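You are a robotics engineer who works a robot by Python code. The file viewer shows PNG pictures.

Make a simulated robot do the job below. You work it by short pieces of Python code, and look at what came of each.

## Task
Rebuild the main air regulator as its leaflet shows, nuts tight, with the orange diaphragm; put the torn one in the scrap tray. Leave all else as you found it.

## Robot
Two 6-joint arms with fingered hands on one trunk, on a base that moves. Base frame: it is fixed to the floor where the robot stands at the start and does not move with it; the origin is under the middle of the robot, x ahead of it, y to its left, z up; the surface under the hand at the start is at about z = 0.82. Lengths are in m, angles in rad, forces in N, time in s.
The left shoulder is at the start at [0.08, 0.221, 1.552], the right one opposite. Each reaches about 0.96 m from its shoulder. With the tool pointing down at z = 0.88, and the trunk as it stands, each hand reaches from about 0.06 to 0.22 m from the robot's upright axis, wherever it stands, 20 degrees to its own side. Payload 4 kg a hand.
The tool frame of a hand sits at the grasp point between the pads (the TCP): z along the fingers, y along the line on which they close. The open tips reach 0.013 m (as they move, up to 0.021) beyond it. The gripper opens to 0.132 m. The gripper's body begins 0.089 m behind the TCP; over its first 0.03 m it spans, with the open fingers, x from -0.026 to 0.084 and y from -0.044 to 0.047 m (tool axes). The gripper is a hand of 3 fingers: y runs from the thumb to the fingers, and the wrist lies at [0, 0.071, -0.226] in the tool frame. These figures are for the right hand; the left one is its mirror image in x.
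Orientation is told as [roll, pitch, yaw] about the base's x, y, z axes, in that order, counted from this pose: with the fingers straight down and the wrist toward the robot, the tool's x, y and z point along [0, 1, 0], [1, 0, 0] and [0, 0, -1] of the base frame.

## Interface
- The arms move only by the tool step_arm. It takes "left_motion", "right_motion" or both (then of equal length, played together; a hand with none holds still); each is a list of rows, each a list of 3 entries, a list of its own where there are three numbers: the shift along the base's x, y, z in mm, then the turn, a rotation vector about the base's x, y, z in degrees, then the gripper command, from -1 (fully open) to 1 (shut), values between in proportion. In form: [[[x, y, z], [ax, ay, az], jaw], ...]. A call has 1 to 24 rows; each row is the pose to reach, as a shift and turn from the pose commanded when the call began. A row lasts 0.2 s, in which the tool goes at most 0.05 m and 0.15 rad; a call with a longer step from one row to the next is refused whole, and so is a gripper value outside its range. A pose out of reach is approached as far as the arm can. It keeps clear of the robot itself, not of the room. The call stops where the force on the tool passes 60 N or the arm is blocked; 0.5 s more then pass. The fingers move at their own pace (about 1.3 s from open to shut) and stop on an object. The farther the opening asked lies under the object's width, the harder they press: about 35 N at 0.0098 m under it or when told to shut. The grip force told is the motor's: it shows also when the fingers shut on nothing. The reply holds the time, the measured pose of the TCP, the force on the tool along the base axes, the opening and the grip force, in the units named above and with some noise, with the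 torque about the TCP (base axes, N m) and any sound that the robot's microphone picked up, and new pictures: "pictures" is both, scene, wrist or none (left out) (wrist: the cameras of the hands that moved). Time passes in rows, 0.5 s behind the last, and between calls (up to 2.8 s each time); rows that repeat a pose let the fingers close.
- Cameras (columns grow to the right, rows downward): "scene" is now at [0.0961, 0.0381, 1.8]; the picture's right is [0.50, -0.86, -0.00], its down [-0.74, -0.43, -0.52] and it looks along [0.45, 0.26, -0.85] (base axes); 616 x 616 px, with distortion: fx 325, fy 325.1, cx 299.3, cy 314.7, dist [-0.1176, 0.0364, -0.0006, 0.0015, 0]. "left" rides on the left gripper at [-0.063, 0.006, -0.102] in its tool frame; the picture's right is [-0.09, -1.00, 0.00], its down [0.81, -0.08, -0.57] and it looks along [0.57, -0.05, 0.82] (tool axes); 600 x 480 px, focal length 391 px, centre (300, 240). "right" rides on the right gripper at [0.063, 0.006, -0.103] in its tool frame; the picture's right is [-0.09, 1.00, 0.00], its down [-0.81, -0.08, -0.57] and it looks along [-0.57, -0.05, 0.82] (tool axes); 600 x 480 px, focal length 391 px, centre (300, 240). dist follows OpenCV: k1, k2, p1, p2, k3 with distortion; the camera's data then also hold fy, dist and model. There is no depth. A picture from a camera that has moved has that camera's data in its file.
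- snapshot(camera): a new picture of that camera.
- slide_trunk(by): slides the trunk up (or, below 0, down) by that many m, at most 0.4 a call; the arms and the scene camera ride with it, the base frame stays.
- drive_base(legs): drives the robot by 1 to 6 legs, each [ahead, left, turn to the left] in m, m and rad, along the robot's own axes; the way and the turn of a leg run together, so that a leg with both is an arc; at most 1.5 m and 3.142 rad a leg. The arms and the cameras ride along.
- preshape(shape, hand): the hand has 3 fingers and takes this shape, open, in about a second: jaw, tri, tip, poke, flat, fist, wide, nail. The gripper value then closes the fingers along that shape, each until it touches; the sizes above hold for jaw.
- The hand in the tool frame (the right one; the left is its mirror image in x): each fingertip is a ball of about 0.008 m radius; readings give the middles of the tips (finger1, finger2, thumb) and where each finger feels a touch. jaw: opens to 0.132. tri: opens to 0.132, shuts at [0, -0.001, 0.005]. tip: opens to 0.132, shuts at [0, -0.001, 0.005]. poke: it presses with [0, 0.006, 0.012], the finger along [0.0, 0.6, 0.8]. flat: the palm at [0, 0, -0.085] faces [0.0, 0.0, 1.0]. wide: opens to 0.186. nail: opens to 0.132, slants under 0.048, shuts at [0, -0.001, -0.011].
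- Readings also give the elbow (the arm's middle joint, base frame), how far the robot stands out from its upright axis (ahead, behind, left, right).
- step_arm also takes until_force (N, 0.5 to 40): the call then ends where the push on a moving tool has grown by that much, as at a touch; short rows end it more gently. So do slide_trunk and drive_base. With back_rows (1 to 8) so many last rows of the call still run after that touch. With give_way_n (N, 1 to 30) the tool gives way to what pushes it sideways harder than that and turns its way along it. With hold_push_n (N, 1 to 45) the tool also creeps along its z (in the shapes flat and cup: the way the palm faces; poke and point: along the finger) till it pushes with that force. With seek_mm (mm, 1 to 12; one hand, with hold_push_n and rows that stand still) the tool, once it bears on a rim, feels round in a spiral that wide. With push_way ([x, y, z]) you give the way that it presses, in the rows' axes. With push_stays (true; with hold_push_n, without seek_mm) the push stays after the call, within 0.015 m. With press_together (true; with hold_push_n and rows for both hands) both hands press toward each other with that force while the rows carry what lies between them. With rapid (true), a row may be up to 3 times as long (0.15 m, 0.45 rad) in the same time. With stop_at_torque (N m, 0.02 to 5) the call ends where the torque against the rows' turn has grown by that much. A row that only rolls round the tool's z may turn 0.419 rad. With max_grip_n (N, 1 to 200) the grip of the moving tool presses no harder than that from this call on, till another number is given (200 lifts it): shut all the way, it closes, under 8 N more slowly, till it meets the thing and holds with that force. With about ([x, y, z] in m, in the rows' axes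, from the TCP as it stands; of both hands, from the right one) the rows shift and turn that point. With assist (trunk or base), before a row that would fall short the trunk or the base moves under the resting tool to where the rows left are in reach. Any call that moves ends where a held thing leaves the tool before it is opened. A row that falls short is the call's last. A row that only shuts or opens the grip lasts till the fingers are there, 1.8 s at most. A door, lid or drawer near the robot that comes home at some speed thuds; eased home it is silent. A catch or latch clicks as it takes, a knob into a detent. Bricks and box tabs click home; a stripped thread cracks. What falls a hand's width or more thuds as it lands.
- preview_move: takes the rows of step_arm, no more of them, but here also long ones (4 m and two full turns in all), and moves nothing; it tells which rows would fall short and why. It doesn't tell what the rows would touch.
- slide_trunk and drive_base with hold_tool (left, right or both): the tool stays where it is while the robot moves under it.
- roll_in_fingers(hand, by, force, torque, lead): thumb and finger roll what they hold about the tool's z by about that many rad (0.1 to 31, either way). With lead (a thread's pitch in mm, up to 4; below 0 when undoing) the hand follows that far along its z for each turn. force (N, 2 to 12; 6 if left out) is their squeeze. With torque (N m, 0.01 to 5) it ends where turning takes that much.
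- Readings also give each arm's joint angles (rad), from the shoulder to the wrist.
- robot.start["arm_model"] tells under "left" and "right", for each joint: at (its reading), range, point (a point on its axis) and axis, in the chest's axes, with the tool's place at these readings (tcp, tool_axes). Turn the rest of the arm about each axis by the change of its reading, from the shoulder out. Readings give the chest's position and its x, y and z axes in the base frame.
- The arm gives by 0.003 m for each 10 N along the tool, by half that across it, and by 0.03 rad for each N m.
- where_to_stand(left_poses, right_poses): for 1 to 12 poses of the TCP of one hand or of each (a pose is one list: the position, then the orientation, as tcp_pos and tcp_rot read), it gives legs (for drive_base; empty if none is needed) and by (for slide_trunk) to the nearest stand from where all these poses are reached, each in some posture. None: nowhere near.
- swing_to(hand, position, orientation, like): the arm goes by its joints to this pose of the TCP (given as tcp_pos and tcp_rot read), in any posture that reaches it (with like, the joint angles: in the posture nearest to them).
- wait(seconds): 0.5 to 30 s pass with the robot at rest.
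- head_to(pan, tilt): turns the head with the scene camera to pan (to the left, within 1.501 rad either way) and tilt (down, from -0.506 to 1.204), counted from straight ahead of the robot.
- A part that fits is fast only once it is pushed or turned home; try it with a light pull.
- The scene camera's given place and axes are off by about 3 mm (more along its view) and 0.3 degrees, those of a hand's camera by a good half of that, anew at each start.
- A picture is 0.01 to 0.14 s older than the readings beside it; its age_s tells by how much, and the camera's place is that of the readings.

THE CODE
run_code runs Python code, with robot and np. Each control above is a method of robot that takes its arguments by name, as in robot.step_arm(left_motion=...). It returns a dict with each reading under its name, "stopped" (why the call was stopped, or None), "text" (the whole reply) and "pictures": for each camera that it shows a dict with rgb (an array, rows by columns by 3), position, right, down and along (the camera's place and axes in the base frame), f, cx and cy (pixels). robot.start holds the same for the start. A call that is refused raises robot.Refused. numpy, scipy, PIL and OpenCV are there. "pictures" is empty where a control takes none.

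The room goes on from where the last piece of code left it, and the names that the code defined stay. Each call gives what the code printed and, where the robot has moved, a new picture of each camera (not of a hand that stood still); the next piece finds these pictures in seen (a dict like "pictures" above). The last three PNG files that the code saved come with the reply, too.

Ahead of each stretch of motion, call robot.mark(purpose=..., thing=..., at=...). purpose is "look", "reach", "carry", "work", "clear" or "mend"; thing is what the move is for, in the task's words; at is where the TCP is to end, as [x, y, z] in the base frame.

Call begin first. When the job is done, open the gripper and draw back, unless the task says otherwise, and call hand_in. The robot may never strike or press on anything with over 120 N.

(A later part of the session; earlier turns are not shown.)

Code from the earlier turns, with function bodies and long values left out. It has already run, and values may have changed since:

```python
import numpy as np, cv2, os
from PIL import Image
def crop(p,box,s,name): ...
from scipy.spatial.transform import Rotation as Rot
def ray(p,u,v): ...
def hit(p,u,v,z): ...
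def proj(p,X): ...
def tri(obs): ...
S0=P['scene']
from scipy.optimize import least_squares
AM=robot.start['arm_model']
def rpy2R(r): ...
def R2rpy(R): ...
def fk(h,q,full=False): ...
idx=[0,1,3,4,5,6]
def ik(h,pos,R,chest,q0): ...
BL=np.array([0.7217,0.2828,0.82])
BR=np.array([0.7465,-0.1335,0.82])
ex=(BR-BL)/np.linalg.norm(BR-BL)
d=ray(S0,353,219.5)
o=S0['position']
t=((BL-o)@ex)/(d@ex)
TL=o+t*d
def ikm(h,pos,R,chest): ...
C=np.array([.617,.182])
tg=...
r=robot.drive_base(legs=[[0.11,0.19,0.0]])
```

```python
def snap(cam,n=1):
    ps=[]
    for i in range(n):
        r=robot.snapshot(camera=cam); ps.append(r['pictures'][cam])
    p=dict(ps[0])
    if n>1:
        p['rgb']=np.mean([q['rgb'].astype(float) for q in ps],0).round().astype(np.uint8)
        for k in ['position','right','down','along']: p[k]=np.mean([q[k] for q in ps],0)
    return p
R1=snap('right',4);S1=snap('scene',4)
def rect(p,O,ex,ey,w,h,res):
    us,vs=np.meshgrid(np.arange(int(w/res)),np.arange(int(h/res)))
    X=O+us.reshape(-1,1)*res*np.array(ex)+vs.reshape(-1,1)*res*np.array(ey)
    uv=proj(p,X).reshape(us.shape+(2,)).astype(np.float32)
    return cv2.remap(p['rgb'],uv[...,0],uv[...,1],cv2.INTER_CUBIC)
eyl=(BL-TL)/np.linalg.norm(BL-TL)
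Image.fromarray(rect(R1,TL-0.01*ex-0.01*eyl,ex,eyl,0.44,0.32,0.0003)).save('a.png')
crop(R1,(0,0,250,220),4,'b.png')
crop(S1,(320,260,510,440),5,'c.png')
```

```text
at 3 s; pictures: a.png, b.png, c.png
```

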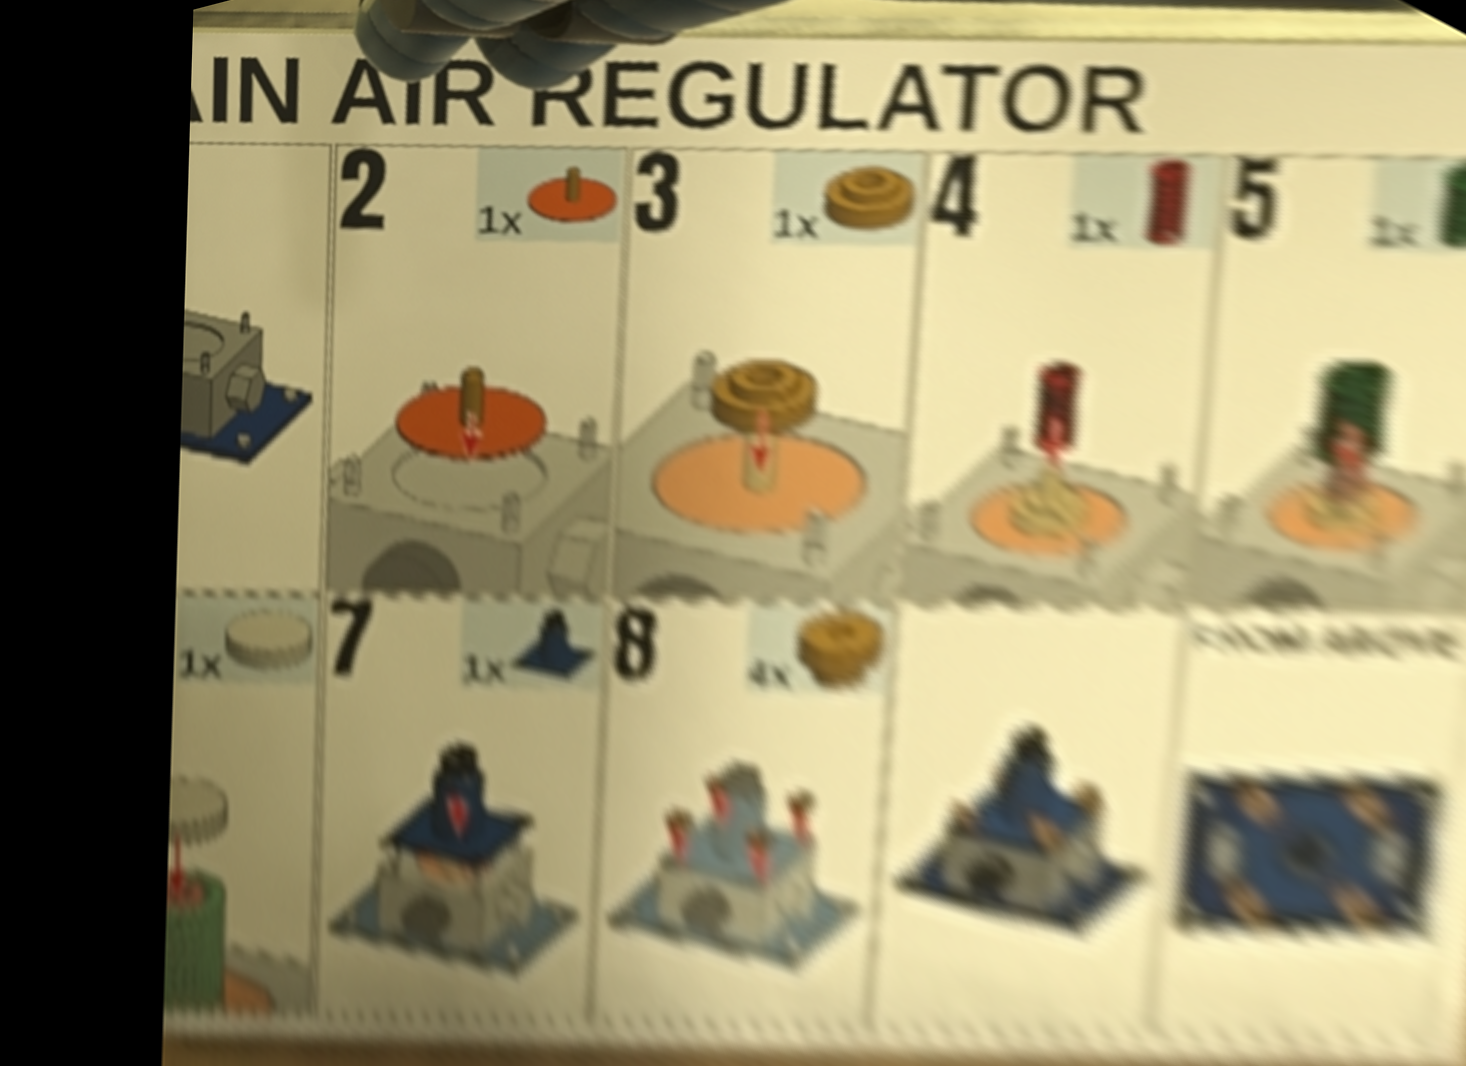

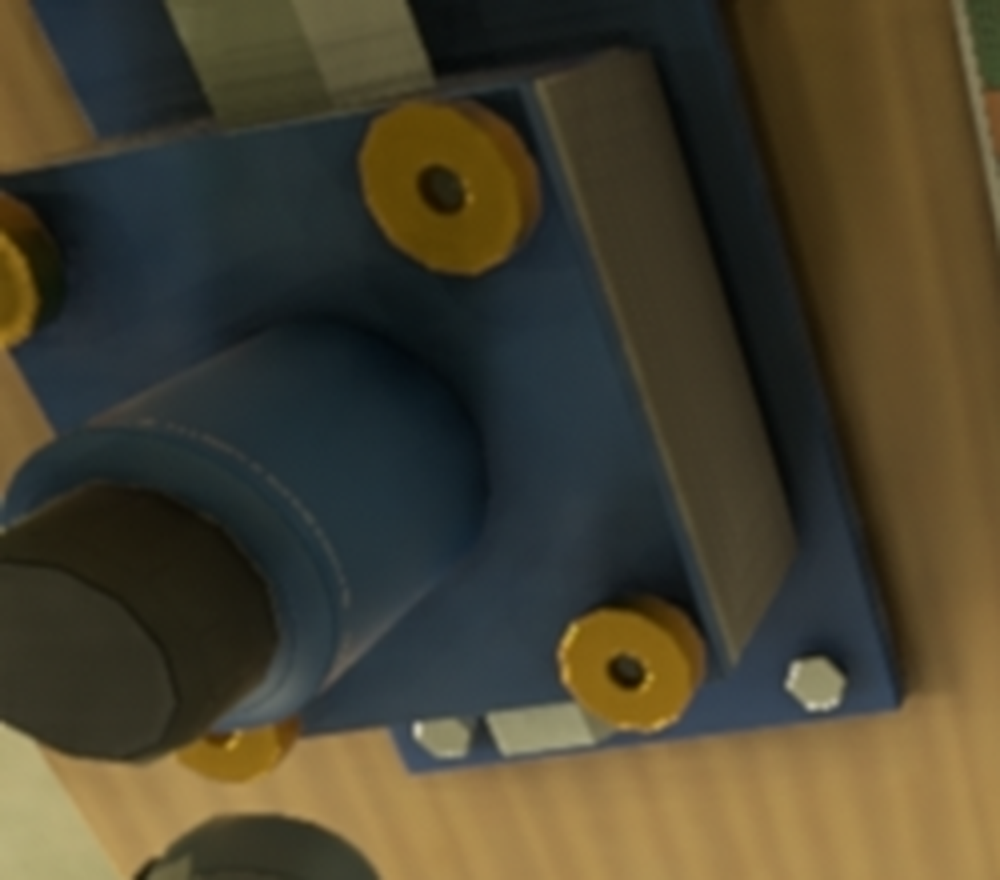

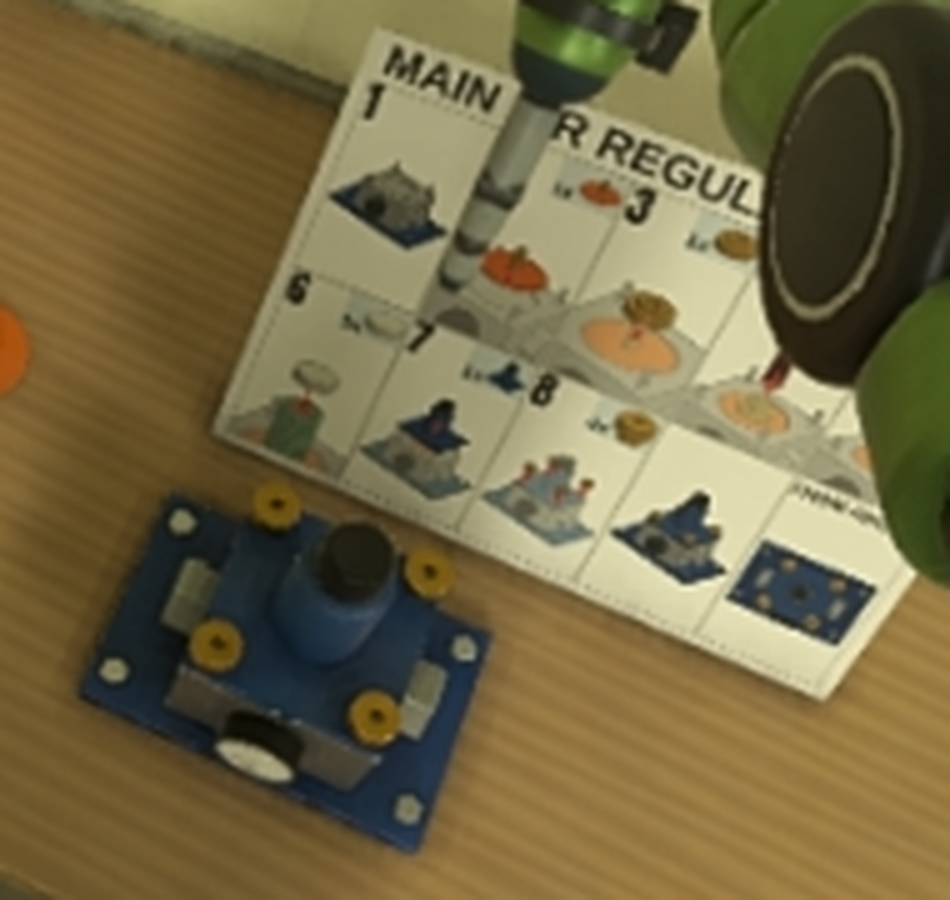

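```python
s0=lambda u,v:(S0,290+u/5-.5,200+v/5-.5)
s1=lambda u,v:(S1,320+u/5-.5,260+v/5-.5)
r1=lambda u,v:(R1,u/4-.5,v/4-.5)
for n,o in dict(BL=[s0(221,529),s1(276,504),r1(442,188)],BR=[s0(358,587),s1(429,572),r1(626,670)],FL=[s0(160,645),s1(216,644)],FR=[s0(301,706),s1(376,716),r1(228,728)],
    knob=[s0(275,548),s1(357,557),r1(80,660)],boltBR=[s0(405,677),s1(464,648),r1(816,682)],boltFR=[s0(345,811),s1(408,808),r1(443,735)],plBR=[s0(434,666),s1(491,632),r1(895,708)]).items():
    print(n,*tri(o))
for z in [0.895,0.90,0.905]:
    print(z,hit(*r1(442,188),z),hit(*r1(626,670),z),np.linalg.norm(hit(*r1(360,170),z)-hit(*r1(522,205),z)))
```

```text
BL [0.6416 0.2279 0.9278] [[-0.1, -0.1], [-0.4, 0.0], [1.1, 2.2]]
BR [0.6461 0.1333 0.9279] [[-0.0, -0.1], [-0.3, 0.1], [0.7, 1.2]]
FL [0.5487 0.222  0.9243] [[0.0, -0.0], [0.0, 0.0]]
FR [0.5533 0.128  0.9267] [[0.1, -0.1], [-0.2, 0.1], [0.2, 0.5]]
knob [0.5953 0.1774 1.008 ] [[-0.1, -0.1], [0.1, 0.1], [0.3, 0.2]]
boltBR [0.6568 0.0859 0.8342] [[0.1, -0.1], [-0.4, 0.1], [0.4, 0.8]]
boltFR [0.5468 0.0801 0.8358] [[0.1, -0.1], [-0.4, 0.0], [0.4, 0.9]]
plBR [0.6767 0.0733 0.8301] [[-0.2, -0.2], [-0.3, 0.3], [0.9, 1.3]]
0.895 [0.6263 0.2256 0.895 ] [0.6313 0.1207 0.895 ] 0.031260890575380784
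0.9 [0.6286 0.2262 0.9   ] [0.6335 0.1228 0.9   ] 0.030805988209615692
0.905 [0.6309 0.2268 0.905 ] [0.6357 0.1249 0.905 ] 0.030351085843850493
at 3 s; pictures: none, as the robot has not moved
```

```python
C=np.array([.5975,.178])
NUT={'BL':np.array([.642,.227]),'BR':np.array([.6465,.1333]),'FL':np.array([.5487,.222]),'FR':np.array([.5533,.128])}
def rep(n,h,xy,zs,yaws,cz):
    for yaw in yaws:
        s=''
        for z in zs:
            q,e=ikm(h,np.r_[xy,z],rpy2R([0,0,np.radians(yaw)]),np.array([0.1167,.1934,cz]))
            s+=f' | z{z}: el {q[3]:.2f} w {q[5]:.2f} r {q[6]:.2f}' if e<1e-3 else f' | z{z}: --- {e:.3f}            '
        print(n,h,yaw,s)
for cz in [1.55,1.58]:
    print('cz',cz)
    rep('BL','left',NUT['BL'],[.927,.99],[110,125],cz)
    rep('BR','left',NUT['BR'],[.927,.99],[60,70],cz)
    rep('FR','right',NUT['FR'],[.927,.99],[115,135],cz)
    rep('FL','right',NUT['FL'],[.927,.99],[60,70],cz)
    rep('FL','left',NUT['FL'],[.927,.99],[-115,-130],cz)
    rep('FR','left',NUT['FR'],[.927,.99],[-60,-70],cz)
    rep('BR','right',NUT['BR'],[.927,.99],[-110,-125],cz)
    rep('BL','right',NUT['BL'],[.927,.99],[-60,-70],cz)
    rep('bon','right',C,[.97,1.08],[120,135,-90],cz)
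    rep('stk','left',C,[.90,1.06],[90,110,-110],cz)
    rep('dia','left',[.695,.453],[.835],[90,110,130,-110],cz)
    rep('tab','left',[.60,.36],[.83],[70,90,110],cz)
    rep('tab','right',[.52,.0],[.83],[70,120],cz)
```

```text
cz 1.55
BL left 110  | z0.927: el 1.41 w -1.19 r 2.08 | z0.99: el 1.60 w -1.35 r 2.18
BL left 125  | z0.927: el 1.46 w -1.05 r 2.36 | z0.99: el 1.64 w -1.22 r 2.45
BR left 60  | z0.927: el 0.98 w -1.54 r 1.41 | z0.99: el 1.21 w -1.70 r 1.54
BR left 70  | z0.927: el 1.05 w -1.45 r 1.56 | z0.99: el 1.27 w -1.60 r 1.69
FR right 115  | z0.927: el 1.56 w -1.70 r -1.48 | z0.99: el 1.74 w -1.84 r -1.60
FR right 135  | z0.927: el 1.63 w -1.48 r -1.75 | z0.99: el 1.81 w -1.62 r -1.87
FL right 60  | z0.927: --- 0.034             | z0.99: --- 0.073            
FL right 70  | z0.927: --- 0.024             | z0.99: --- 0.062            
FL left -115  | z0.927: el 1.51 w -1.74 r -1.42 | z0.99: el 1.69 w -1.88 r -1.54
FL left -130  | z0.927: el 1.57 w -1.58 r -1.62 | z0.99: el 1.75 w -1.72 r -1.74
FR left -60  | z0.927: --- 0.027             | z0.99: --- 0.071            
FR left -70  | z0.927: --- 0.019             | z0.99: --- 0.061            
BR right -110  | z0.927: el 1.41 w -1.23 r 2.03 | z0.99: el 1.60 w -1.38 r 2.14
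BR right -125  | z0.927: el 1.46 w -1.08 r 2.31 | z0.99: el 1.65 w -1.24 r 2.40
BL right -60  | z0.927: el 1.05 w -1.59 r 1.40 | z0.99: el 1.27 w -1.74 r 1.53
BL right -70  | z0.927: el 1.12 w -1.49 r 1.55 | z0.99: el 1.33 w -1.64 r 1.67
bon right 120  | z0.97: el 1.49 w -1.73 r -1.57 | z1.08: el 1.74 w -1.96 r -1.78
bon right 135  | z0.97: el 1.55 w -1.58 r -1.78 | z1.08: el 1.81 w -1.81 r -1.98
bon right -90  | z0.97: el 1.59 w -1.48 r 1.92 | z1.08: el 1.84 w -1.73 r 2.11
stk left 90  | z0.9: el 1.33 w -1.27 r 1.83 | z1.06: el 1.78 w -1.64 r 2.11
stk left 110  | z0.9: el 1.41 w -1.06 r 2.17 | z1.06: el 1.84 w -1.47 r 2.41
stk left -110  | z0.9: el 1.13 w -1.68 r -1.25 | z1.06: --- 0.006            
dia left 90  | z0.835: el 0.52 w -1.33 r 1.09
dia left 110  | z0.835: el 0.75 w -1.20 r 1.41
dia left 130  | z0.835: el 0.90 w -1.00 r 1.73
dia left -110  | z0.835: el 0.83 w -1.11 r -1.55
tab left 70  | z0.83: el 1.05 w -1.57 r 1.09
tab left 90  | z0.83: el 1.15 w -1.39 r 1.36
tab left 110  | z0.83: el 1.24 w -1.17 r 1.64
tab right 70  | z0.83: el 1.31 w -1.75 r -0.93
tab right 120  | z0.83: el 1.47 w -1.25 r -1.58
cz 1.58
BL left 110  | z0.927: el 1.30 w -1.12 r 2.02 | z0.99: el 1.51 w -1.28 r 2.13
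BL left 125  | z0.927: el 1.35 w -0.97 r 2.31 | z0.99: el 1.56 w -1.14 r 2.41
BR left 60  | z0.927: el 0.83 w -1.46 r 1.34 | z0.99: el 1.11 w -1.63 r 1.48
BR left 70  | z0.927: el 0.91 w -1.37 r 1.49 | z0.99: el 1.18 w -1.53 r 1.63
FR right 115  | z0.927: el 1.46 w -1.63 r -1.42 | z0.99: el 1.66 w -1.77 r -1.54
FR right 135  | z0.927: el 1.53 w -1.41 r -1.70 | z0.99: el 1.73 w -1.56 r -1.81
FL right 60  | z0.927: --- 0.012             | z0.99: --- 0.056            
FL right 70  | z0.927: --- 0.003             | z0.99: --- 0.045            
FL left -115  | z0.927: el 1.41 w -1.67 r -1.36 | z0.99: el 1.61 w -1.81 r -1.48
FL left -130  | z0.927: el 1.47 w -1.51 r -1.56 | z0.99: el 1.67 w -1.65 r -1.68
FR left -60  | z0.927: --- 0.003             | z0.99: --- 0.052            
FR left -70  | z0.927: el 0.93 w -1.99 r -0.52 | z0.99: --- 0.042            
BR right -110  | z0.927: el 1.31 w -1.15 r 1.98 | z0.99: el 1.52 w -1.31 r 2.09
BR right -125  | z0.927: el 1.36 w -1.00 r 2.26 | z0.99: el 1.56 w -1.17 r 2.36
BL right -60  | z0.927: el 0.92 w -1.50 r 1.33 | z0.99: el 1.18 w -1.67 r 1.47
BL right -70  | z0.927: el 0.99 w -1.41 r 1.48 | z0.99: el 1.24 w -1.57 r 1.62
bon right 120  | z0.97: el 1.39 w -1.67 r -1.51 | z1.08: el 1.68 w -1.90 r -1.72
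bon right 135  | z0.97: el 1.46 w -1.51 r -1.72 | z1.08: el 1.75 w -1.75 r -1.93
bon right -90  | z0.97: el 1.50 w -1.41 r 1.86 | z1.08: el 1.78 w -1.66 r 2.05
stk left 90  | z0.9: el 1.22 w -1.20 r 1.76 | z1.06: el 1.71 w -1.57 r 2.06
stk left 110  | z0.9: el 1.30 w -0.99 r 2.11 | z1.06: el 1.78 w -1.39 r 2.37
stk left -110  | z0.9: el 1.00 w -1.59 r -1.18 | z1.06: el 1.54 w -1.98 r -1.50
dia left 90  | z0.835: --- 0.009            
dia left 110  | z0.835: el 0.44 w -1.06 r 1.25
dia left 130  | z0.835: el 0.69 w -0.90 r 1.61
dia left -110  | z0.835: el 0.59 w -1.00 r -1.42
tab left 70  | z0.83: el 0.88 w -1.48 r 1.02
tab left 90  | z0.83: el 1.00 w -1.31 r 1.28
tab left 110  | z0.83: el 1.10 w -1.10 r 1.56
tab right 70  | z0.83: el 1.17 w -1.66 r -0.88
tab right 120  | z0.83: el 1.35 w -1.18 r -1.52
at 3 s; pictures: none, as the robot has not moved
```

```python
from scipy.interpolate import PchipInterpolator, CubicSpline
ST={'r':r}
def upd(r):
    if 'left_tcp_pos' in r: ST['r']=r
    return r
def pose(h):
    r=ST['r'];return np.array(r[h+'_tcp_pos']),rpy2R(r[h+'_tcp_rot'])
def Ry(yaw,tilt=(0,0)):
    return Rot.from_rotvec(np.radians([tilt[0],tilt[1],0])).as_matrix()@rpy2R([0,0,np.radians(yaw)])
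def chest():
    r=ST['r'];return np.array(r['chest position']),np.array(r['chest axes']).T
def fkw(h,q):
    c,A=chest();p,R=fk(h,q);return c+A@p,A@R
def ikw(h,pos,R,q0=None):
    c,A=chest();p=A.T@(np.array(pos)-c);Rr=A.T@R
    if q0 is not None:
        q,e=ik(h,p,Rr,np.zeros(3),q0)
        if e<1e-3: return q,e
    return ikm(h,p,Rr,np.zeros(3))
def g_of(gap): return float(np.clip(1-gap/0.066,-1,1))
GR={'left':-1.0,'right':-1.0}
CMD={}
def cmdpose(h): return CMD.get(h) or pose(h)
def dense_j(h,goals,N=300):
    p0,R0_=cmdpose(h);q=np.array(ST['r'][h+'_joint angles']);Q=[q]
    for p,R in goals:
        q,e=ikw(h,p,R,q if len(Q)>1 else None)
        if e>1e-3: print('IK short',h,p,e)
        Q.append(q)
    Q=np.array(Q);dd=np.r_[0,np.cumsum(np.linalg.norm(np.diff(Q,axis=0)*[3,3,0,2,1,1,1],axis=1)+1e-6)];dd/=dd[-1]
    sp=PchipInterpolator(dd,Q);pm,Rm=fkw(h,Q[0]);dp=p0-pm;dr=Rot.from_matrix(R0_@Rm.T).as_rotvec()
    out=[]
    for s in np.linspace(0,1,N):
        p,R=fkw(h,sp(s));w=max(0,1-s/dd[1]);out.append((p+w*dp,Rot.from_rotvec(w*dr).as_matrix()@R))
    out[-1]=(np.array(goals[-1][0],float),goals[-1][1])
    return out
def dense_c(h,goals,N=300,rad=0.03):
    # cartesian path through goals, corners rounded
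    W=[cmdpose(h)]+[(np.array(p,float),R) for p,R in goals]
    Ps=np.array([w[0] for w in W]);Rs=[w[1] for w in W]
    ang=[Rot.from_matrix(Rs[i+1]@Rs[i].T).as_rotvec() for i in range(len(W)-1)]
    L=np.array([max(np.linalg.norm(Ps[i+1]-Ps[i]),np.linalg.norm(ang[i])/3,1e-5) for i in range(len(W)-1)]);cs=np.r_[0,np.cumsum(L)]
    def at(s):
        i=int(np.clip(np.searchsorted(cs,s,side='right')-1,0,len(L)-1));t=(s-cs[i])/L[i]
        return Ps[i]+t*(Ps[i+1]-Ps[i]),Rot.from_rotvec(t*ang[i]).as_matrix()@Rs[i]
    out=[]
    for s in np.linspace(0,cs[-1],N):
        p,R=at(s)
        for k in range(1,len(W)-1):
            rr=min(rad,0.5*L[k-1],0.5*L[k])
            if abs(s-cs[k])<rr:
                t=(s-cs[k]+rr)/(2*rr);a=at(cs[k]-rr)[0];b=at(cs[k]+rr)[0]
                p=(1-t)**2*a+2*t*(1-t)*Ps[k]+t*t*b
        out.append((p,R))
    return out
def cost(D,v,w):
    return np.r_[0,np.cumsum([max(np.linalg.norm(D[i+1][0]-D[i][0])/v,Rot.from_matrix(D[i+1][1]@D[i][1].T).magnitude()/w,1e-9) for i in range(len(D)-1)])]
def nrows(D,v=0.045,w=0.14):
    T=cost(D,v,w)[-1];return max(1,int(np.ceil(T+ (2.0 if T>2 else 0.6*T))))
def sample(D,n,v=0.045,w=0.14):
    c=cost(D,v,w);sp=np.ones(n)
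    if n>=5: sp[0]=sp[-1]=0.3;sp[1]=sp[-2]=0.75
    elif n>=3: sp[0]=sp[-1]=0.6
    s=np.cumsum(sp)/sp.sum()*c[-1];out=[]
    for x in s:
        f=np.interp(x,c,np.arange(len(D)));i=min(int(f),len(D)-2);t=f-i
        out.append((D[i][0]*(1-t)+D[i+1][0]*t,Rot.from_rotvec(t*Rot.from_matrix(D[i+1][1]@D[i][1].T).as_rotvec()).as_matrix()@D[i][1]))
    return out
def mkrows(h,poses,gs):
    p0,R0_=cmdpose(h)
    return [[((p-p0)*1000).round(2).tolist(),np.degrees(Rot.from_matrix(R@R0_.T).as_rotvec()).round(3).tolist(),round(float(g),4)] for (p,R),g in zip(poses,gs)]
def brief(r,hs=('left','right')):
    print('t',r['time_s'],'stopped',r['stopped'],'chest z',r['chest position'][2],*[f'{k}: {r[k]}' for k in r if k not in robot.start and not k.endswith('fingertips')])
    for h in hs:
        print(' ',h,'pos',r[h+'_tcp_pos'],'rot',np.degrees(r[h+'_tcp_rot']).round(1),'F',r[h+'_contact_force'],'T',r[h+'_torque'],'gap',r[h+'_finger_gap'],'gf',r[h+'_finger_force'],'\n    tips',r[h+'_fingertips'],'q',r[h+'_joint angles'])
def play(D,grip={},v=0.045,w=0.14,n=None,preview=False,gspan=(0,1),hold=0,quiet=False,**kw):
    n=n or max(nrows(d,v,w) for d in D.values())
    S={h:sample(d,n,v,w) for h,d in D.items()};G={}
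    for h in D:
        t=np.clip((np.arange(1,n+1)/n-gspan[0])/(gspan[1]-gspan[0]),0,1);G[h]=list(GR[h]+(grip.get(h,GR[h])-GR[h])*t)
        S[h]+= [S[h][-1]]*hold;G[h]+=[G[h][-1]]*hold
    n+=hold
    if preview:
        for h in D:
            q=np.array(ST['r'][h+'_joint angles'])
            for p,R in S[h]:
                q,e=ikw(h,p,R,q);print(h,p.round(3),np.degrees(R2rpy(R)).round(0),q[idx].round(2),'' if e<1e-3 else f'SHORT {e:.3f}')
        if n<=24: print(robot.preview_move(**{h+'_motion':mkrows(h,S[h],G[h]) for h in D})['text'])
        return
    k=int(np.ceil(n/24));m=int(np.ceil(n/k))
    for a in range(0,n,m):
        r=upd(robot.step_arm(**{h+'_motion':mkrows(h,S[h][a:a+m],G[h][a:a+m]) for h in D},**kw))
        for h in D:
            GR[h]=G[h][a:a+m][-1]
            CMD[h]=S[h][a:a+m][-1]
            err=np.linalg.norm(CMD[h][0]-pose(h)[0])
            if r['stopped'] or err>0.006:
                print('!!',h,'off by',round(err,4));CMD.pop(h)
        if r['stopped']: break
    if not quiet: brief(r,tuple(D))
    return r
DL=dense_j('left',[(np.r_[NUT['FL']+[-0.012,0.012],1.02],Ry(-130))])
DR=dense_j('right',[([0.56,-0.07,1.03],Ry(130))])
play({'left':DL,'right':DR},preview=True)
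```

```text
left [0.65  0.865 1.131] [-0. -0. -2.] [ 0.71  1.2   0.21 -0.47 -1.92 -0.79] SHORT 0.001
left [0.669 0.842 1.122] [-0. -1. -6.] [ 0.66  1.2   0.18 -0.48 -1.88 -0.8 ] 
left [0.692 0.809 1.11 ] [ -0.  -1. -12.] [ 0.6   1.25  0.03 -0.47 -1.77 -0.79] 
left [0.712 0.773 1.098] [ -1.  -2. -18.] [ 0.54  1.01  0.51 -0.51 -1.95 -0.94] 
left [0.729 0.736 1.087] [ -1.  -3. -24.] [ 0.47  0.95  0.6  -0.53 -1.95 -0.99] 
left [0.742 0.698 1.076] [ -1.  -3. -30.] [ 0.41  0.89  0.68 -0.54 -1.94 -1.04] 
left [0.752 0.658 1.065] [ -1.  -3. -37.] [ 0.34  0.83  0.76 -0.55 -1.93 -1.09] 
left [0.758 0.618 1.056] [ -0.  -4. -43.] [ 0.27  0.77  0.84 -0.56 -1.93 -1.14] 
left [0.76  0.577 1.046] [ -0.  -4. -49.] [ 0.2   0.71  0.92 -0.57 -1.92 -1.19] 
left [0.758 0.535 1.038] [ -0.  -4. -56.] [ 0.13  0.65  1.   -0.59 -1.91 -1.24] 
left [0.751 0.494 1.031] [ -0.  -4. -63.] [ 0.06  0.59  1.08 -0.6  -1.9  -1.3 ] 
left [0.74  0.454 1.024] [  0.  -4. -70.] [-0.01  0.53  1.17 -0.61 -1.89 -1.35] 
left [0.726 0.415 1.018] [  0.  -4. -77.] [-0.09  0.47  1.25 -0.62 -1.87 -1.4 ] 
left [0.706 0.378 1.014] [  0.  -4. -85.] [-0.17  0.41  1.34 -0.64 -1.86 -1.46] 
left [0.683 0.344 1.011] [  0.  -4. -92.] [-0.25  0.34  1.43 -0.65 -1.85 -1.52] 
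left [0.658 0.314 1.009] [   0.   -3. -100.] [-0.33  0.28  1.52 -0.66 -1.84 -1.58] 
left [0.63  0.287 1.01 ] [   0.   -2. -107.] [-0.41  0.21  1.61 -0.68 -1.82 -1.63] 
left [0.6   0.265 1.011] [   0.   -2. -115.] [-0.49  0.15  1.69 -0.69 -1.81 -1.69] 
left [0.569 0.248 1.015] [   0.   -1. -122.] [-0.57  0.08  1.78 -0.7  -1.8  -1.75] 
left [0.546 0.237 1.018] [   0.   -0. -128.] [-0.63  0.03  1.85 -0.71 -1.79 -1.79] 
left [0.537 0.234 1.02 ] [   0.    0. -130.] [-0.66  0.01  1.87 -0.72 -1.78 -1.81] 
right [0.784 0.203 1.129] [ 1. -1.  2.] [-0.34  1.23  0.15  0.23 -2.01  0.33] SHORT 0.004
right [0.795 0.201 1.114] [ 4. -4.  6.] [-0.33  1.18  0.21  0.2  -1.98  0.23] SHORT 0.004
right [0.806 0.197 1.096] [ 6. -8. 11.] [-0.31  1.16  0.21  0.15 -1.9   0.08] SHORT 0.003
right [0.814 0.192 1.079] [  8. -12.  17.] [-0.29  1.13  0.21  0.11 -1.83 -0.06] SHORT 0.001
right [0.819 0.186 1.064] [  9. -16.  23.] [-0.28  1.03  0.39  0.08 -1.84 -0.19] 
right [0.819 0.178 1.051] [  9. -20.  29.] [-0.26  0.93  0.54  0.04 -1.84 -0.33] 
right [0.817 0.169 1.04 ] [  8. -24.  36.] [-0.25  0.85  0.66 -0.01 -1.82 -0.47] 
right [0.811 0.159 1.029] [  7. -26.  44.] [-0.23  0.77  0.78 -0.05 -1.8  -0.61] 
right [0.801 0.147 1.02 ] [  4. -28.  52.] [-0.22  0.69  0.89 -0.09 -1.77 -0.75] 
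right [0.789 0.134 1.012] [  1. -29.  61.] [-0.2   0.62  1.   -0.13 -1.75 -0.89] 
right [0.774 0.119 1.005] [ -2. -30.  69.] [-0.19  0.54  1.11 -0.17 -1.72 -1.03] 
right [0.756 0.103 1.   ] [ -4. -29.  78.] [-0.17  0.47  1.21 -0.21 -1.69 -1.17] 
right [0.736 0.085 0.996] [ -7. -27.  86.] [-0.16  0.39  1.32 -0.25 -1.67 -1.31] 
right [0.714 0.067 0.993] [ -9. -24.  94.] [-0.14  0.32  1.42 -0.29 -1.64 -1.45] 
right [0.691 0.046 0.993] [-10. -21. 101.] [-0.12  0.24  1.53 -0.33 -1.61 -1.59] 
right [0.667 0.025 0.995] [ -9. -17. 107.] [-0.11  0.17  1.63 -0.38 -1.58 -1.73] 
right [0.641 0.002 0.999] [ -9. -13. 113.] [-0.09  0.09  1.74 -0.42 -1.55 -1.87] 
right [ 0.615 -0.021  1.006] [ -7.  -8. 119.] [-0.08  0.02  1.84 -0.46 -1.53 -2.01] 
right [ 0.588 -0.045  1.016] [ -4.  -4. 125.] [-0.06 -0.05  1.94 -0.5  -1.5  -2.15] 
right [ 0.568 -0.063  1.026] [ -1.  -1. 128.] [-0.05 -0.11  2.02 -0.53 -1.48 -2.25] 
right [ 0.56 -0.07  1.03] [  0.   0. 130.] [-0.05 -0.13  2.05 -0.54 -1.47 -2.29] 
every row is in reach
left fingertips at the last pose, as now bent (base frame): [[0.477, 0.183, 1.017], [0.495, 0.168, 1.017], [0.582, 0.29, 1.018]]
right fingertips at the last pose, as now bent (base frame): [[0.499, -0.022, 1.028], [0.517, -0.007, 1.028], [0.604, -0.129, 1.028]]
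at 3 s; pictures: scene
```

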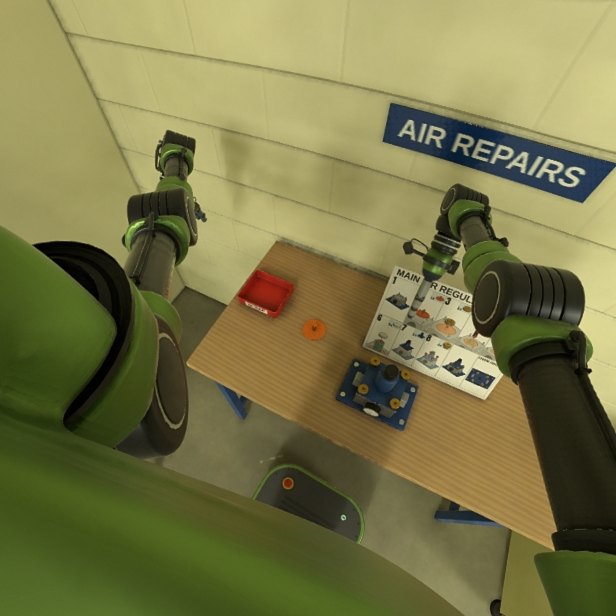

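```python
DL=dense_c('left',[([0.62,0.70,1.10],Ry(-35,(4,-14))),([0.58,0.48,1.06],Ry(-80,(0,-12))),(np.r_[NUT['FL']+[-0.012,0.012],1.02],Ry(-130))],rad=0.1)
DR=dense_c('right',[([0.735,0.13,1.125],Ry(35,(5,-16))),([0.66,0.04,1.09],Ry(80,(0,-18))),([0.56,-0.07,1.03],Ry(130))],rad=0.1)
play({'left':DL,'right':DR},preview=True)
```

```text
left [0.641 0.864 1.133] [ 0. -1. -2.] [ 0.71  1.11  0.4  -0.5  -2.01 -0.85] SHORT 0.004
left [0.637 0.838 1.128] [ 2. -2. -7.] [ 0.69  1.05  0.48 -0.53 -2.01 -0.93] SHORT 0.022
left [0.633 0.804 1.121] [  4.  -4. -14.] [ 0.65  0.69  1.13 -0.61 -2.01 -1.15] SHORT 0.034
left [0.629 0.77  1.114] [  6.  -6. -21.] [ 0.6   0.54  1.39 -0.62 -2.01 -1.23] SHORT 0.028
left [0.624 0.736 1.107] [  9.  -8. -28.] [ 0.55  0.43  1.55 -0.63 -2.01 -1.28] SHORT 0.019
left [0.619 0.701 1.101] [ 11.  -9. -35.] [ 0.5   0.34  1.68 -0.63 -2.01 -1.33] SHORT 0.008
left [0.613 0.666 1.094] [ 12.  -8. -43.] [ 0.43  0.28  1.76 -0.65 -2.01 -1.39] SHORT 0.002
left [0.607 0.63  1.087] [ 12.  -7. -50.] [ 0.36  0.21  1.84 -0.67 -1.98 -1.45] 
left [0.601 0.593 1.081] [ 12.  -6. -57.] [ 0.29  0.14  1.9  -0.68 -1.95 -1.49] 
left [0.594 0.557 1.074] [ 12.  -5. -65.] [ 0.2   0.08  1.96 -0.7  -1.92 -1.53] 
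left [0.587 0.521 1.068] [ 12.  -3. -72.] [ 0.11  0.02  2.   -0.71 -1.89 -1.56] 
left [0.581 0.485 1.061] [ 12.  -2. -79.] [ 0.01 -0.02  2.03 -0.72 -1.86 -1.58] 
left [0.575 0.449 1.055] [ 10.  -1. -87.] [-0.09 -0.05  2.04 -0.73 -1.84 -1.61] 
left [0.568 0.413 1.049] [  9.  -0. -94.] [-0.19 -0.06  2.03 -0.73 -1.84 -1.64] 
left [0.562 0.378 1.043] [   7.    0. -101.] [-0.29 -0.07  2.02 -0.74 -1.83 -1.67] 
left [0.556 0.342 1.038] [   5.    0. -108.] [-0.39 -0.06  2.   -0.74 -1.82 -1.7 ] 
left [0.55  0.307 1.032] [   4.    0. -115.] [-0.48 -0.05  1.97 -0.73 -1.81 -1.73] 
left [0.543 0.271 1.026] [   2.    0. -122.] [-0.57 -0.02  1.93 -0.73 -1.8  -1.77] 
left [0.539 0.245 1.022] [   1.    0. -128.] [-0.63  0.    1.89 -0.72 -1.79 -1.8 ] 
left [0.537 0.234 1.02 ] [   0.    0. -130.] [-0.66  0.01  1.87 -0.72 -1.78 -1.81] 
right [0.777 0.199 1.135] [-0. -1.  2.] [-0.34  1.26  0.08  0.21 -2.    0.33] 
right [0.771 0.188 1.133] [-0. -3.  7.] [-0.34  1.28  0.03  0.14 -1.99  0.23] SHORT 0.011
right [0.762 0.174 1.131] [-1. -7. 14.] [-0.34  1.28  0.03  0.05 -1.99  0.11] SHORT 0.026
right [0.753 0.16  1.129] [ -2. -10.  21.] [-0.34  1.27  0.03 -0.04 -1.99 -0.01] SHORT 0.043
right [0.744 0.145 1.127] [ -3. -13.  28.] [-0.33  0.5   1.39 -0.16 -2.01 -0.23] SHORT 0.087
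right [0.733 0.13  1.123] [ -5. -16.  35.] [-0.32  0.41  1.54 -0.25 -2.01 -0.4 ] SHORT 0.075
right [0.723 0.116 1.119] [ -8. -15.  43.] [-0.32  0.36  1.6  -0.36 -2.01 -0.58] SHORT 0.069
right [0.711 0.101 1.114] [-10. -13.  51.] [-0.32  0.33  1.66 -0.47 -2.01 -0.75] SHORT 0.060
right [0.698 0.086 1.108] [-13. -11.  58.] [-0.32  0.29  1.71 -0.57 -2.01 -0.9 ] SHORT 0.048
right [0.686 0.071 1.102] [-15.  -9.  65.] [-0.32  0.26  1.75 -0.65 -2.01 -1.05] SHORT 0.034
right [0.673 0.056 1.096] [-16.  -6.  73.] [-0.33  0.23  1.79 -0.72 -2.01 -1.17] SHORT 0.017
right [0.66  0.041 1.089] [-18.  -3.  80.] [-0.33  0.2   1.83 -0.78 -2.   -1.29] 
right [0.647 0.026 1.082] [-16.  -2.  87.] [-0.3   0.15  1.88 -0.77 -1.93 -1.43] 
right [0.633 0.01  1.074] [-13.  -1.  94.] [-0.27  0.1   1.92 -0.75 -1.86 -1.57] 
right [ 0.618 -0.006  1.065] [-11.   0. 101.] [-0.23  0.05  1.95 -0.73 -1.78 -1.71] 
right [ 0.604 -0.022  1.056] [ -8.   1. 108.] [-0.19  0.    1.99 -0.69 -1.7  -1.85] 
right [ 0.589 -0.038  1.048] [ -5.   1. 115.] [-0.14 -0.04  2.01 -0.65 -1.62 -1.99] 
right [ 0.575 -0.053  1.039] [ -3.   1. 122.] [-0.1  -0.09  2.03 -0.6  -1.54 -2.13] 
right [ 0.564 -0.065  1.033] [ -1.   0. 128.] [-0.06 -0.12  2.05 -0.56 -1.49 -2.25] 
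right [ 0.56 -0.07  1.03] [  0.   0. 130.] [-0.05 -0.13  2.05 -0.54 -1.47 -2.29] 
left hand would fall short: row 1, 2, 3, 4, 5, 6, 7, 8, 9, 10, 11, 12, 13, 14, 15, 16, 17, 18, 19, 20 (row 1: joint 5 at its end (1 is at the shoulder); short by 0.009 m and 0.035 rad; another posture of the arm reaches the last pose; with assist the robot looks for a place from which the rows are in reach)
right hand would fall short: row 1, 2, 3, 4, 5, 6, 7, 8, 9, 10, 11, 12, 13, 14, 15, 16, 17, 18, 19, 20 (row 1: joint 3, 5 at its end (1 is at the shoulder); short by 0.003 m and 0.017 rad; another posture of the arm reaches the last pose; with assist the robot looks for a place from which the rows are in reach)
left fingertips at the last pose, as now bent (base frame): [[0.477, 0.183, 1.017], [0.495, 0.168, 1.017], [0.582, 0.29, 1.018]]
right fingertips at the last pose, as now bent (base frame): [[0.499, -0.022, 1.028], [0.517, -0.007, 1.028], [0.604, -0.129, 1.028]]
at 3 s; pictures: scene
```

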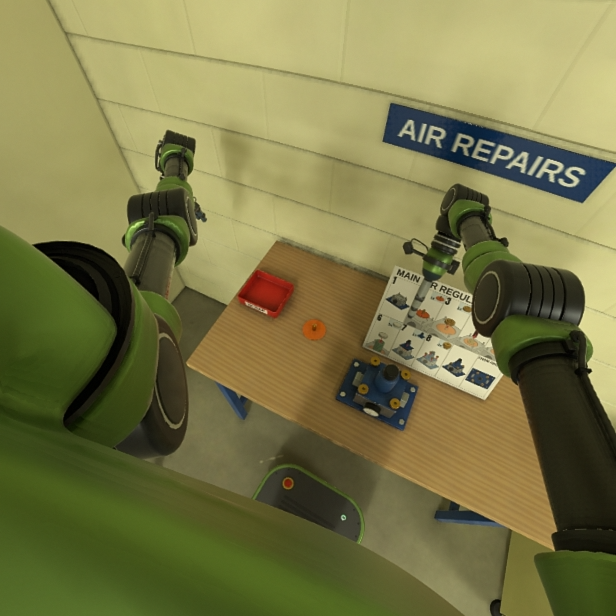

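```python
from scipy.ndimage import gaussian_filter1d
def feasible(h,D,M=40,lim=1.96):
    c,A=chest();rg=np.array(AM[h]['range'])[idx].copy()
    q=np.array(ST['r'][h+'_joint angles']);Q=[]
    ii=np.linspace(0,len(D)-1,M).round().astype(int)
    for k,i in enumerate(ii):
        p,R=D[i];lo=rg[:,0].copy();hi=rg[:,1].copy()
        lo[4]=min(-lim,-2.02+0.02*k) ; lo[2]=min(0.45,0.04+0.12*k)
        def f(x):
            qq=np.zeros(7);qq[idx]=x;pp,Rr=fkw(h,qq)
            return np.r_[(pp-p)*30,Rot.from_matrix(Rr@R.T).as_rotvec()]
        x0=np.clip(q[idx],lo+1e-3,hi-1e-3)
        s=least_squares(f,x0,bounds=(lo,hi));q=np.zeros(7);q[idx]=s.x;Q.append(q)
    Q=np.array(Q)
    E=np.array([Rot.from_matrix(fkw(h,q)[1]@D[i][1].T).as_rotvec() for q,i in zip(Q,ii)])
    E[0]=0;E[-1]=0
    out=[]
    for i in range(len(D)):
        e=np.array([np.interp(i,ii,E[:,j]) for j in range(3)])
        out.append((D[i][0],Rot.from_rotvec(e).as_matrix()@D[i][1]))
    return out
DL=feasible('left',dense_c('left',[([0.66,0.70,1.07],Ry(-35)),([0.61,0.46,1.04],Ry(-82)),(np.r_[NUT['FL']+[-0.012,0.012],1.02],Ry(-130))],rad=0.1))
DR=feasible('right',dense_c('right',[([0.765,0.14,1.08],Ry(30)),([0.68,0.03,1.04],Ry(80)),([0.56,-0.07,1.02],Ry(130))],rad=0.1))
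play({'left':DL,'right':DR},preview=True)
```

```text
left [0.643 0.864 1.132] [-1.  1. -2.] [ 0.71  1.2   0.21 -0.48 -1.94 -0.8 ] 
left [0.645 0.843 1.124] [-3.  3. -6.] [ 0.68  1.23  0.12 -0.5  -1.9  -0.83] 
left [0.646 0.834 1.12 ] [ -5.   3. -12.] [ 0.67  1.26  0.03 -0.52 -1.84 -0.91] 
left [0.647 0.826 1.117] [ -8.   2. -18.] [ 0.66  1.05  0.46 -0.58 -2.   -1.14] 
left [0.649 0.81  1.111] [-10.   2. -24.] [ 0.63  1.01  0.51 -0.61 -1.99 -1.24] 
left [0.651 0.785 1.102] [-13.   3. -30.] [ 0.59  0.98  0.53 -0.63 -1.99 -1.32] 
left [0.653 0.757 1.092] [-17.   4. -36.] [ 0.55  0.96  0.53 -0.65 -2.   -1.4 ] 
left [0.654 0.729 1.083] [-20.   4. -42.] [ 0.5   0.94  0.54 -0.67 -2.   -1.47] 
left [0.653 0.703 1.076] [-24.   4. -48.] [ 0.46  0.91  0.55 -0.69 -2.   -1.55] 
left [0.652 0.677 1.07 ] [-28.   4. -53.] [ 0.41  0.89  0.56 -0.71 -2.01 -1.63] 
left [0.649 0.652 1.065] [-32.   3. -59.] [ 0.37  0.87  0.56 -0.72 -2.01 -1.71] 
left [0.645 0.628 1.061] [-35.   2. -64.] [ 0.33  0.85  0.56 -0.73 -2.01 -1.78] 
left [0.64  0.605 1.058] [-39.   0. -69.] [ 0.28  0.84  0.56 -0.73 -2.01 -1.86] SHORT 0.001
left [0.635 0.581 1.055] [-43.  -2. -75.] [ 0.24  0.82  0.56 -0.74 -2.01 -1.93] SHORT 0.002
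left [0.63  0.555 1.052] [-46.  -4. -80.] [ 0.18  0.8   0.56 -0.74 -2.01 -2.  ] SHORT 0.003
left [0.624 0.528 1.049] [-49.  -5. -85.] [ 0.13  0.79  0.55 -0.74 -2.01 -2.07] SHORT 0.003
left [0.618 0.5   1.045] [-52.  -8. -90.] [ 0.06  0.77  0.55 -0.74 -2.01 -2.12] SHORT 0.004
left [0.61  0.471 1.042] [-55. -10. -95.] [-0.01  0.75  0.55 -0.74 -2.01 -2.18] SHORT 0.005
left [0.602 0.44  1.039] [ -58.  -11. -101.] [-0.08  0.74  0.54 -0.74 -2.01 -2.22] SHORT 0.005
left [0.593 0.407 1.035] [ -60.  -13. -106.] [-0.17  0.72  0.54 -0.74 -2.01 -2.26] SHORT 0.006
left [0.582 0.373 1.032] [ -62.  -15. -112.] [-0.26  0.71  0.54 -0.73 -2.01 -2.29] SHORT 0.006
left [0.57  0.338 1.029] [ -63.  -15. -117.] [-0.36  0.7   0.54 -0.73 -2.01 -2.31] SHORT 0.007
left [0.559 0.303 1.026] [ -63.  -15. -123.] [-0.45  0.69  0.54 -0.73 -2.01 -2.3 ] SHORT 0.006
left [0.548 0.268 1.023] [ -62.  -14. -128.] [-0.55  0.69  0.55 -0.73 -2.01 -2.28] SHORT 0.005
left [0.542 0.25  1.021] [ -58.  -13. -130.] [-0.6   0.65  0.63 -0.74 -2.01 -2.26] SHORT 0.010
left [0.541 0.248 1.021] [ -52.  -11. -131.] [-0.6   0.55  0.87 -0.74 -2.01 -2.27] SHORT 0.016
left [0.541 0.246 1.021] [ -45.  -10. -131.] [-0.6   0.45  1.1  -0.74 -2.01 -2.26] SHORT 0.016
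left [0.54  0.244 1.021] [ -39.   -9. -132.] [-0.6   0.37  1.27 -0.74 -2.01 -2.22] SHORT 0.012
left [0.54  0.243 1.021] [ -32.   -7. -132.] [-0.6   0.31  1.41 -0.73 -2.01 -2.17] SHORT 0.006
left [0.539 0.241 1.021] [ -26.   -6. -132.] [-0.61  0.26  1.52 -0.72 -2.   -2.11] 
left [0.538 0.239 1.02 ] [ -19.   -4. -131.] [-0.62  0.2   1.62 -0.72 -1.96 -2.04] 
left [0.538 0.238 1.02 ] [ -13.   -3. -131.] [-0.63  0.14  1.72 -0.71 -1.91 -1.97] 
left [0.537 0.236 1.02 ] [  -7.   -2. -131.] [-0.64  0.08  1.8  -0.71 -1.85 -1.9 ] 
left [0.537 0.235 1.02 ] [  -2.   -0. -130.] [-0.65  0.03  1.85 -0.71 -1.8  -1.83] 
left [0.537 0.234 1.02 ] [   0.    0. -130.] [-0.66  0.01  1.87 -0.72 -1.78 -1.81] 
right [0.779 0.2   1.133] [-1. -1. -2.] [-0.34  1.24  0.12  0.24 -2.01  0.41] SHORT 0.001
right [0.778 0.195 1.128] [-4. -3. -6.] [-0.35  1.28  0.03  0.23 -1.93  0.5 ] SHORT 0.001
right [0.777 0.192 1.125] [ -8.  -5. -12.] [-0.36  1.18  0.24  0.25 -2.01  0.67] SHORT 0.005
right [0.776 0.188 1.122] [-11.  -8. -18.] [-0.37  1.13  0.33  0.25 -2.01  0.83] SHORT 0.006
right [0.775 0.183 1.118] [-14. -12. -24.] [-0.39  1.07  0.44  0.24 -2.01  0.97] SHORT 0.005
right [0.772 0.171 1.107] [-19. -17. -23.] [-0.41  1.01  0.5   0.13 -2.01  1.  ] SHORT 0.006
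right [0.769 0.161 1.098] [-25. -21. -16.] [-0.44  0.99  0.5  -0.   -2.01  0.96] SHORT 0.007
right [0.766 0.151 1.091] [-31. -23.  -9.] [-0.47  0.96  0.49 -0.13 -2.01  0.92] SHORT 0.008
right [0.762 0.142 1.086] [-38. -25.  -2.] [-0.5   0.93  0.49 -0.26 -2.01  0.88] SHORT 0.009
right [0.757 0.134 1.081] [-45. -25.   6.] [-0.53  0.9   0.49 -0.39 -2.01  0.84] SHORT 0.009
right [0.752 0.126 1.076] [-52. -24.  13.] [-0.56  0.86  0.49 -0.51 -2.01  0.8 ] SHORT 0.010
right [0.747 0.117 1.072] [-59. -23.  20.] [-0.59  0.81  0.5  -0.64 -2.01  0.77] SHORT 0.010
right [0.74  0.108 1.068] [-66. -21.  27.] [-0.61  0.76  0.52 -0.77 -2.01  0.74] SHORT 0.010
right [0.733 0.099 1.065] [-72. -18.  33.] [-0.62  0.69  0.57 -0.9  -2.01  0.69] SHORT 0.010
right [0.726 0.09  1.062] [-78. -14.  39.] [-0.64  0.59  0.67 -1.04 -2.01  0.61] SHORT 0.009
right [0.72  0.082 1.059] [-81. -10.  43.] [-0.64  0.49  0.78 -1.16 -2.01  0.5 ] SHORT 0.006
right [0.719 0.081 1.058] [-74.  -8.  45.] [-0.63  0.42  0.99 -1.15 -2.01  0.28] SHORT 0.002
right [0.719 0.08  1.058] [-67.  -6.  48.] [-0.62  0.36  1.14 -1.13 -1.99  0.09] 
right [0.718 0.079 1.058] [-60.  -5.  51.] [-0.6   0.32  1.26 -1.09 -1.97 -0.09] 
right [0.717 0.078 1.058] [-54.  -4.  54.] [-0.57  0.3   1.36 -1.04 -1.96 -0.26] 
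right [0.717 0.078 1.057] [-47.  -4.  58.] [-0.53  0.29  1.44 -0.98 -1.95 -0.42] 
right [0.716 0.077 1.057] [-40.  -4.  61.] [-0.49  0.28  1.5  -0.91 -1.94 -0.57] 
right [0.716 0.076 1.057] [-33.  -5.  65.] [-0.45  0.29  1.54 -0.84 -1.94 -0.72] 
right [0.715 0.075 1.057] [-26.  -6.  68.] [-0.4   0.31  1.55 -0.76 -1.94 -0.86] 
right [0.715 0.075 1.056] [-20.  -8.  71.] [-0.35  0.33  1.55 -0.68 -1.95 -0.99] 
right [0.713 0.073 1.056] [-14.  -9.  75.] [-0.3   0.36  1.53 -0.61 -1.96 -1.12] 
right [0.698 0.054 1.049] [-10.  -5.  80.] [-0.29  0.34  1.53 -0.67 -1.96 -1.27] 
right [0.678 0.032 1.042] [-5. -2. 84.] [-0.26  0.32  1.54 -0.71 -1.96 -1.43] 
right [0.655 0.01  1.036] [ 0.  0. 90.] [-0.23  0.28  1.59 -0.74 -1.94 -1.59] 
right [ 0.637 -0.006  1.033] [ 0.  0. 98.] [-0.21  0.19  1.69 -0.73 -1.85 -1.72] 
right [ 0.618 -0.022  1.03 ] [ -0.   0. 106.] [-0.19  0.11  1.79 -0.71 -1.76 -1.85] 
right [ 0.599 -0.038  1.026] [  0.   0. 114.] [-0.15  0.03  1.88 -0.67 -1.66 -1.98] 
right [ 0.58  -0.053  1.023] [  0.   0. 122.] [-0.11 -0.05  1.95 -0.62 -1.56 -2.12] 
right [ 0.566 -0.065  1.021] [  0.   0. 128.] [-0.06 -0.11  2.01 -0.57 -1.47 -2.23] 
right [ 0.56 -0.07  1.02] [  0.   0. 130.] [-0.05 -0.13  2.03 -0.54 -1.44 -2.28]
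at 3 s; pictures: none, as the robot has not moved
```

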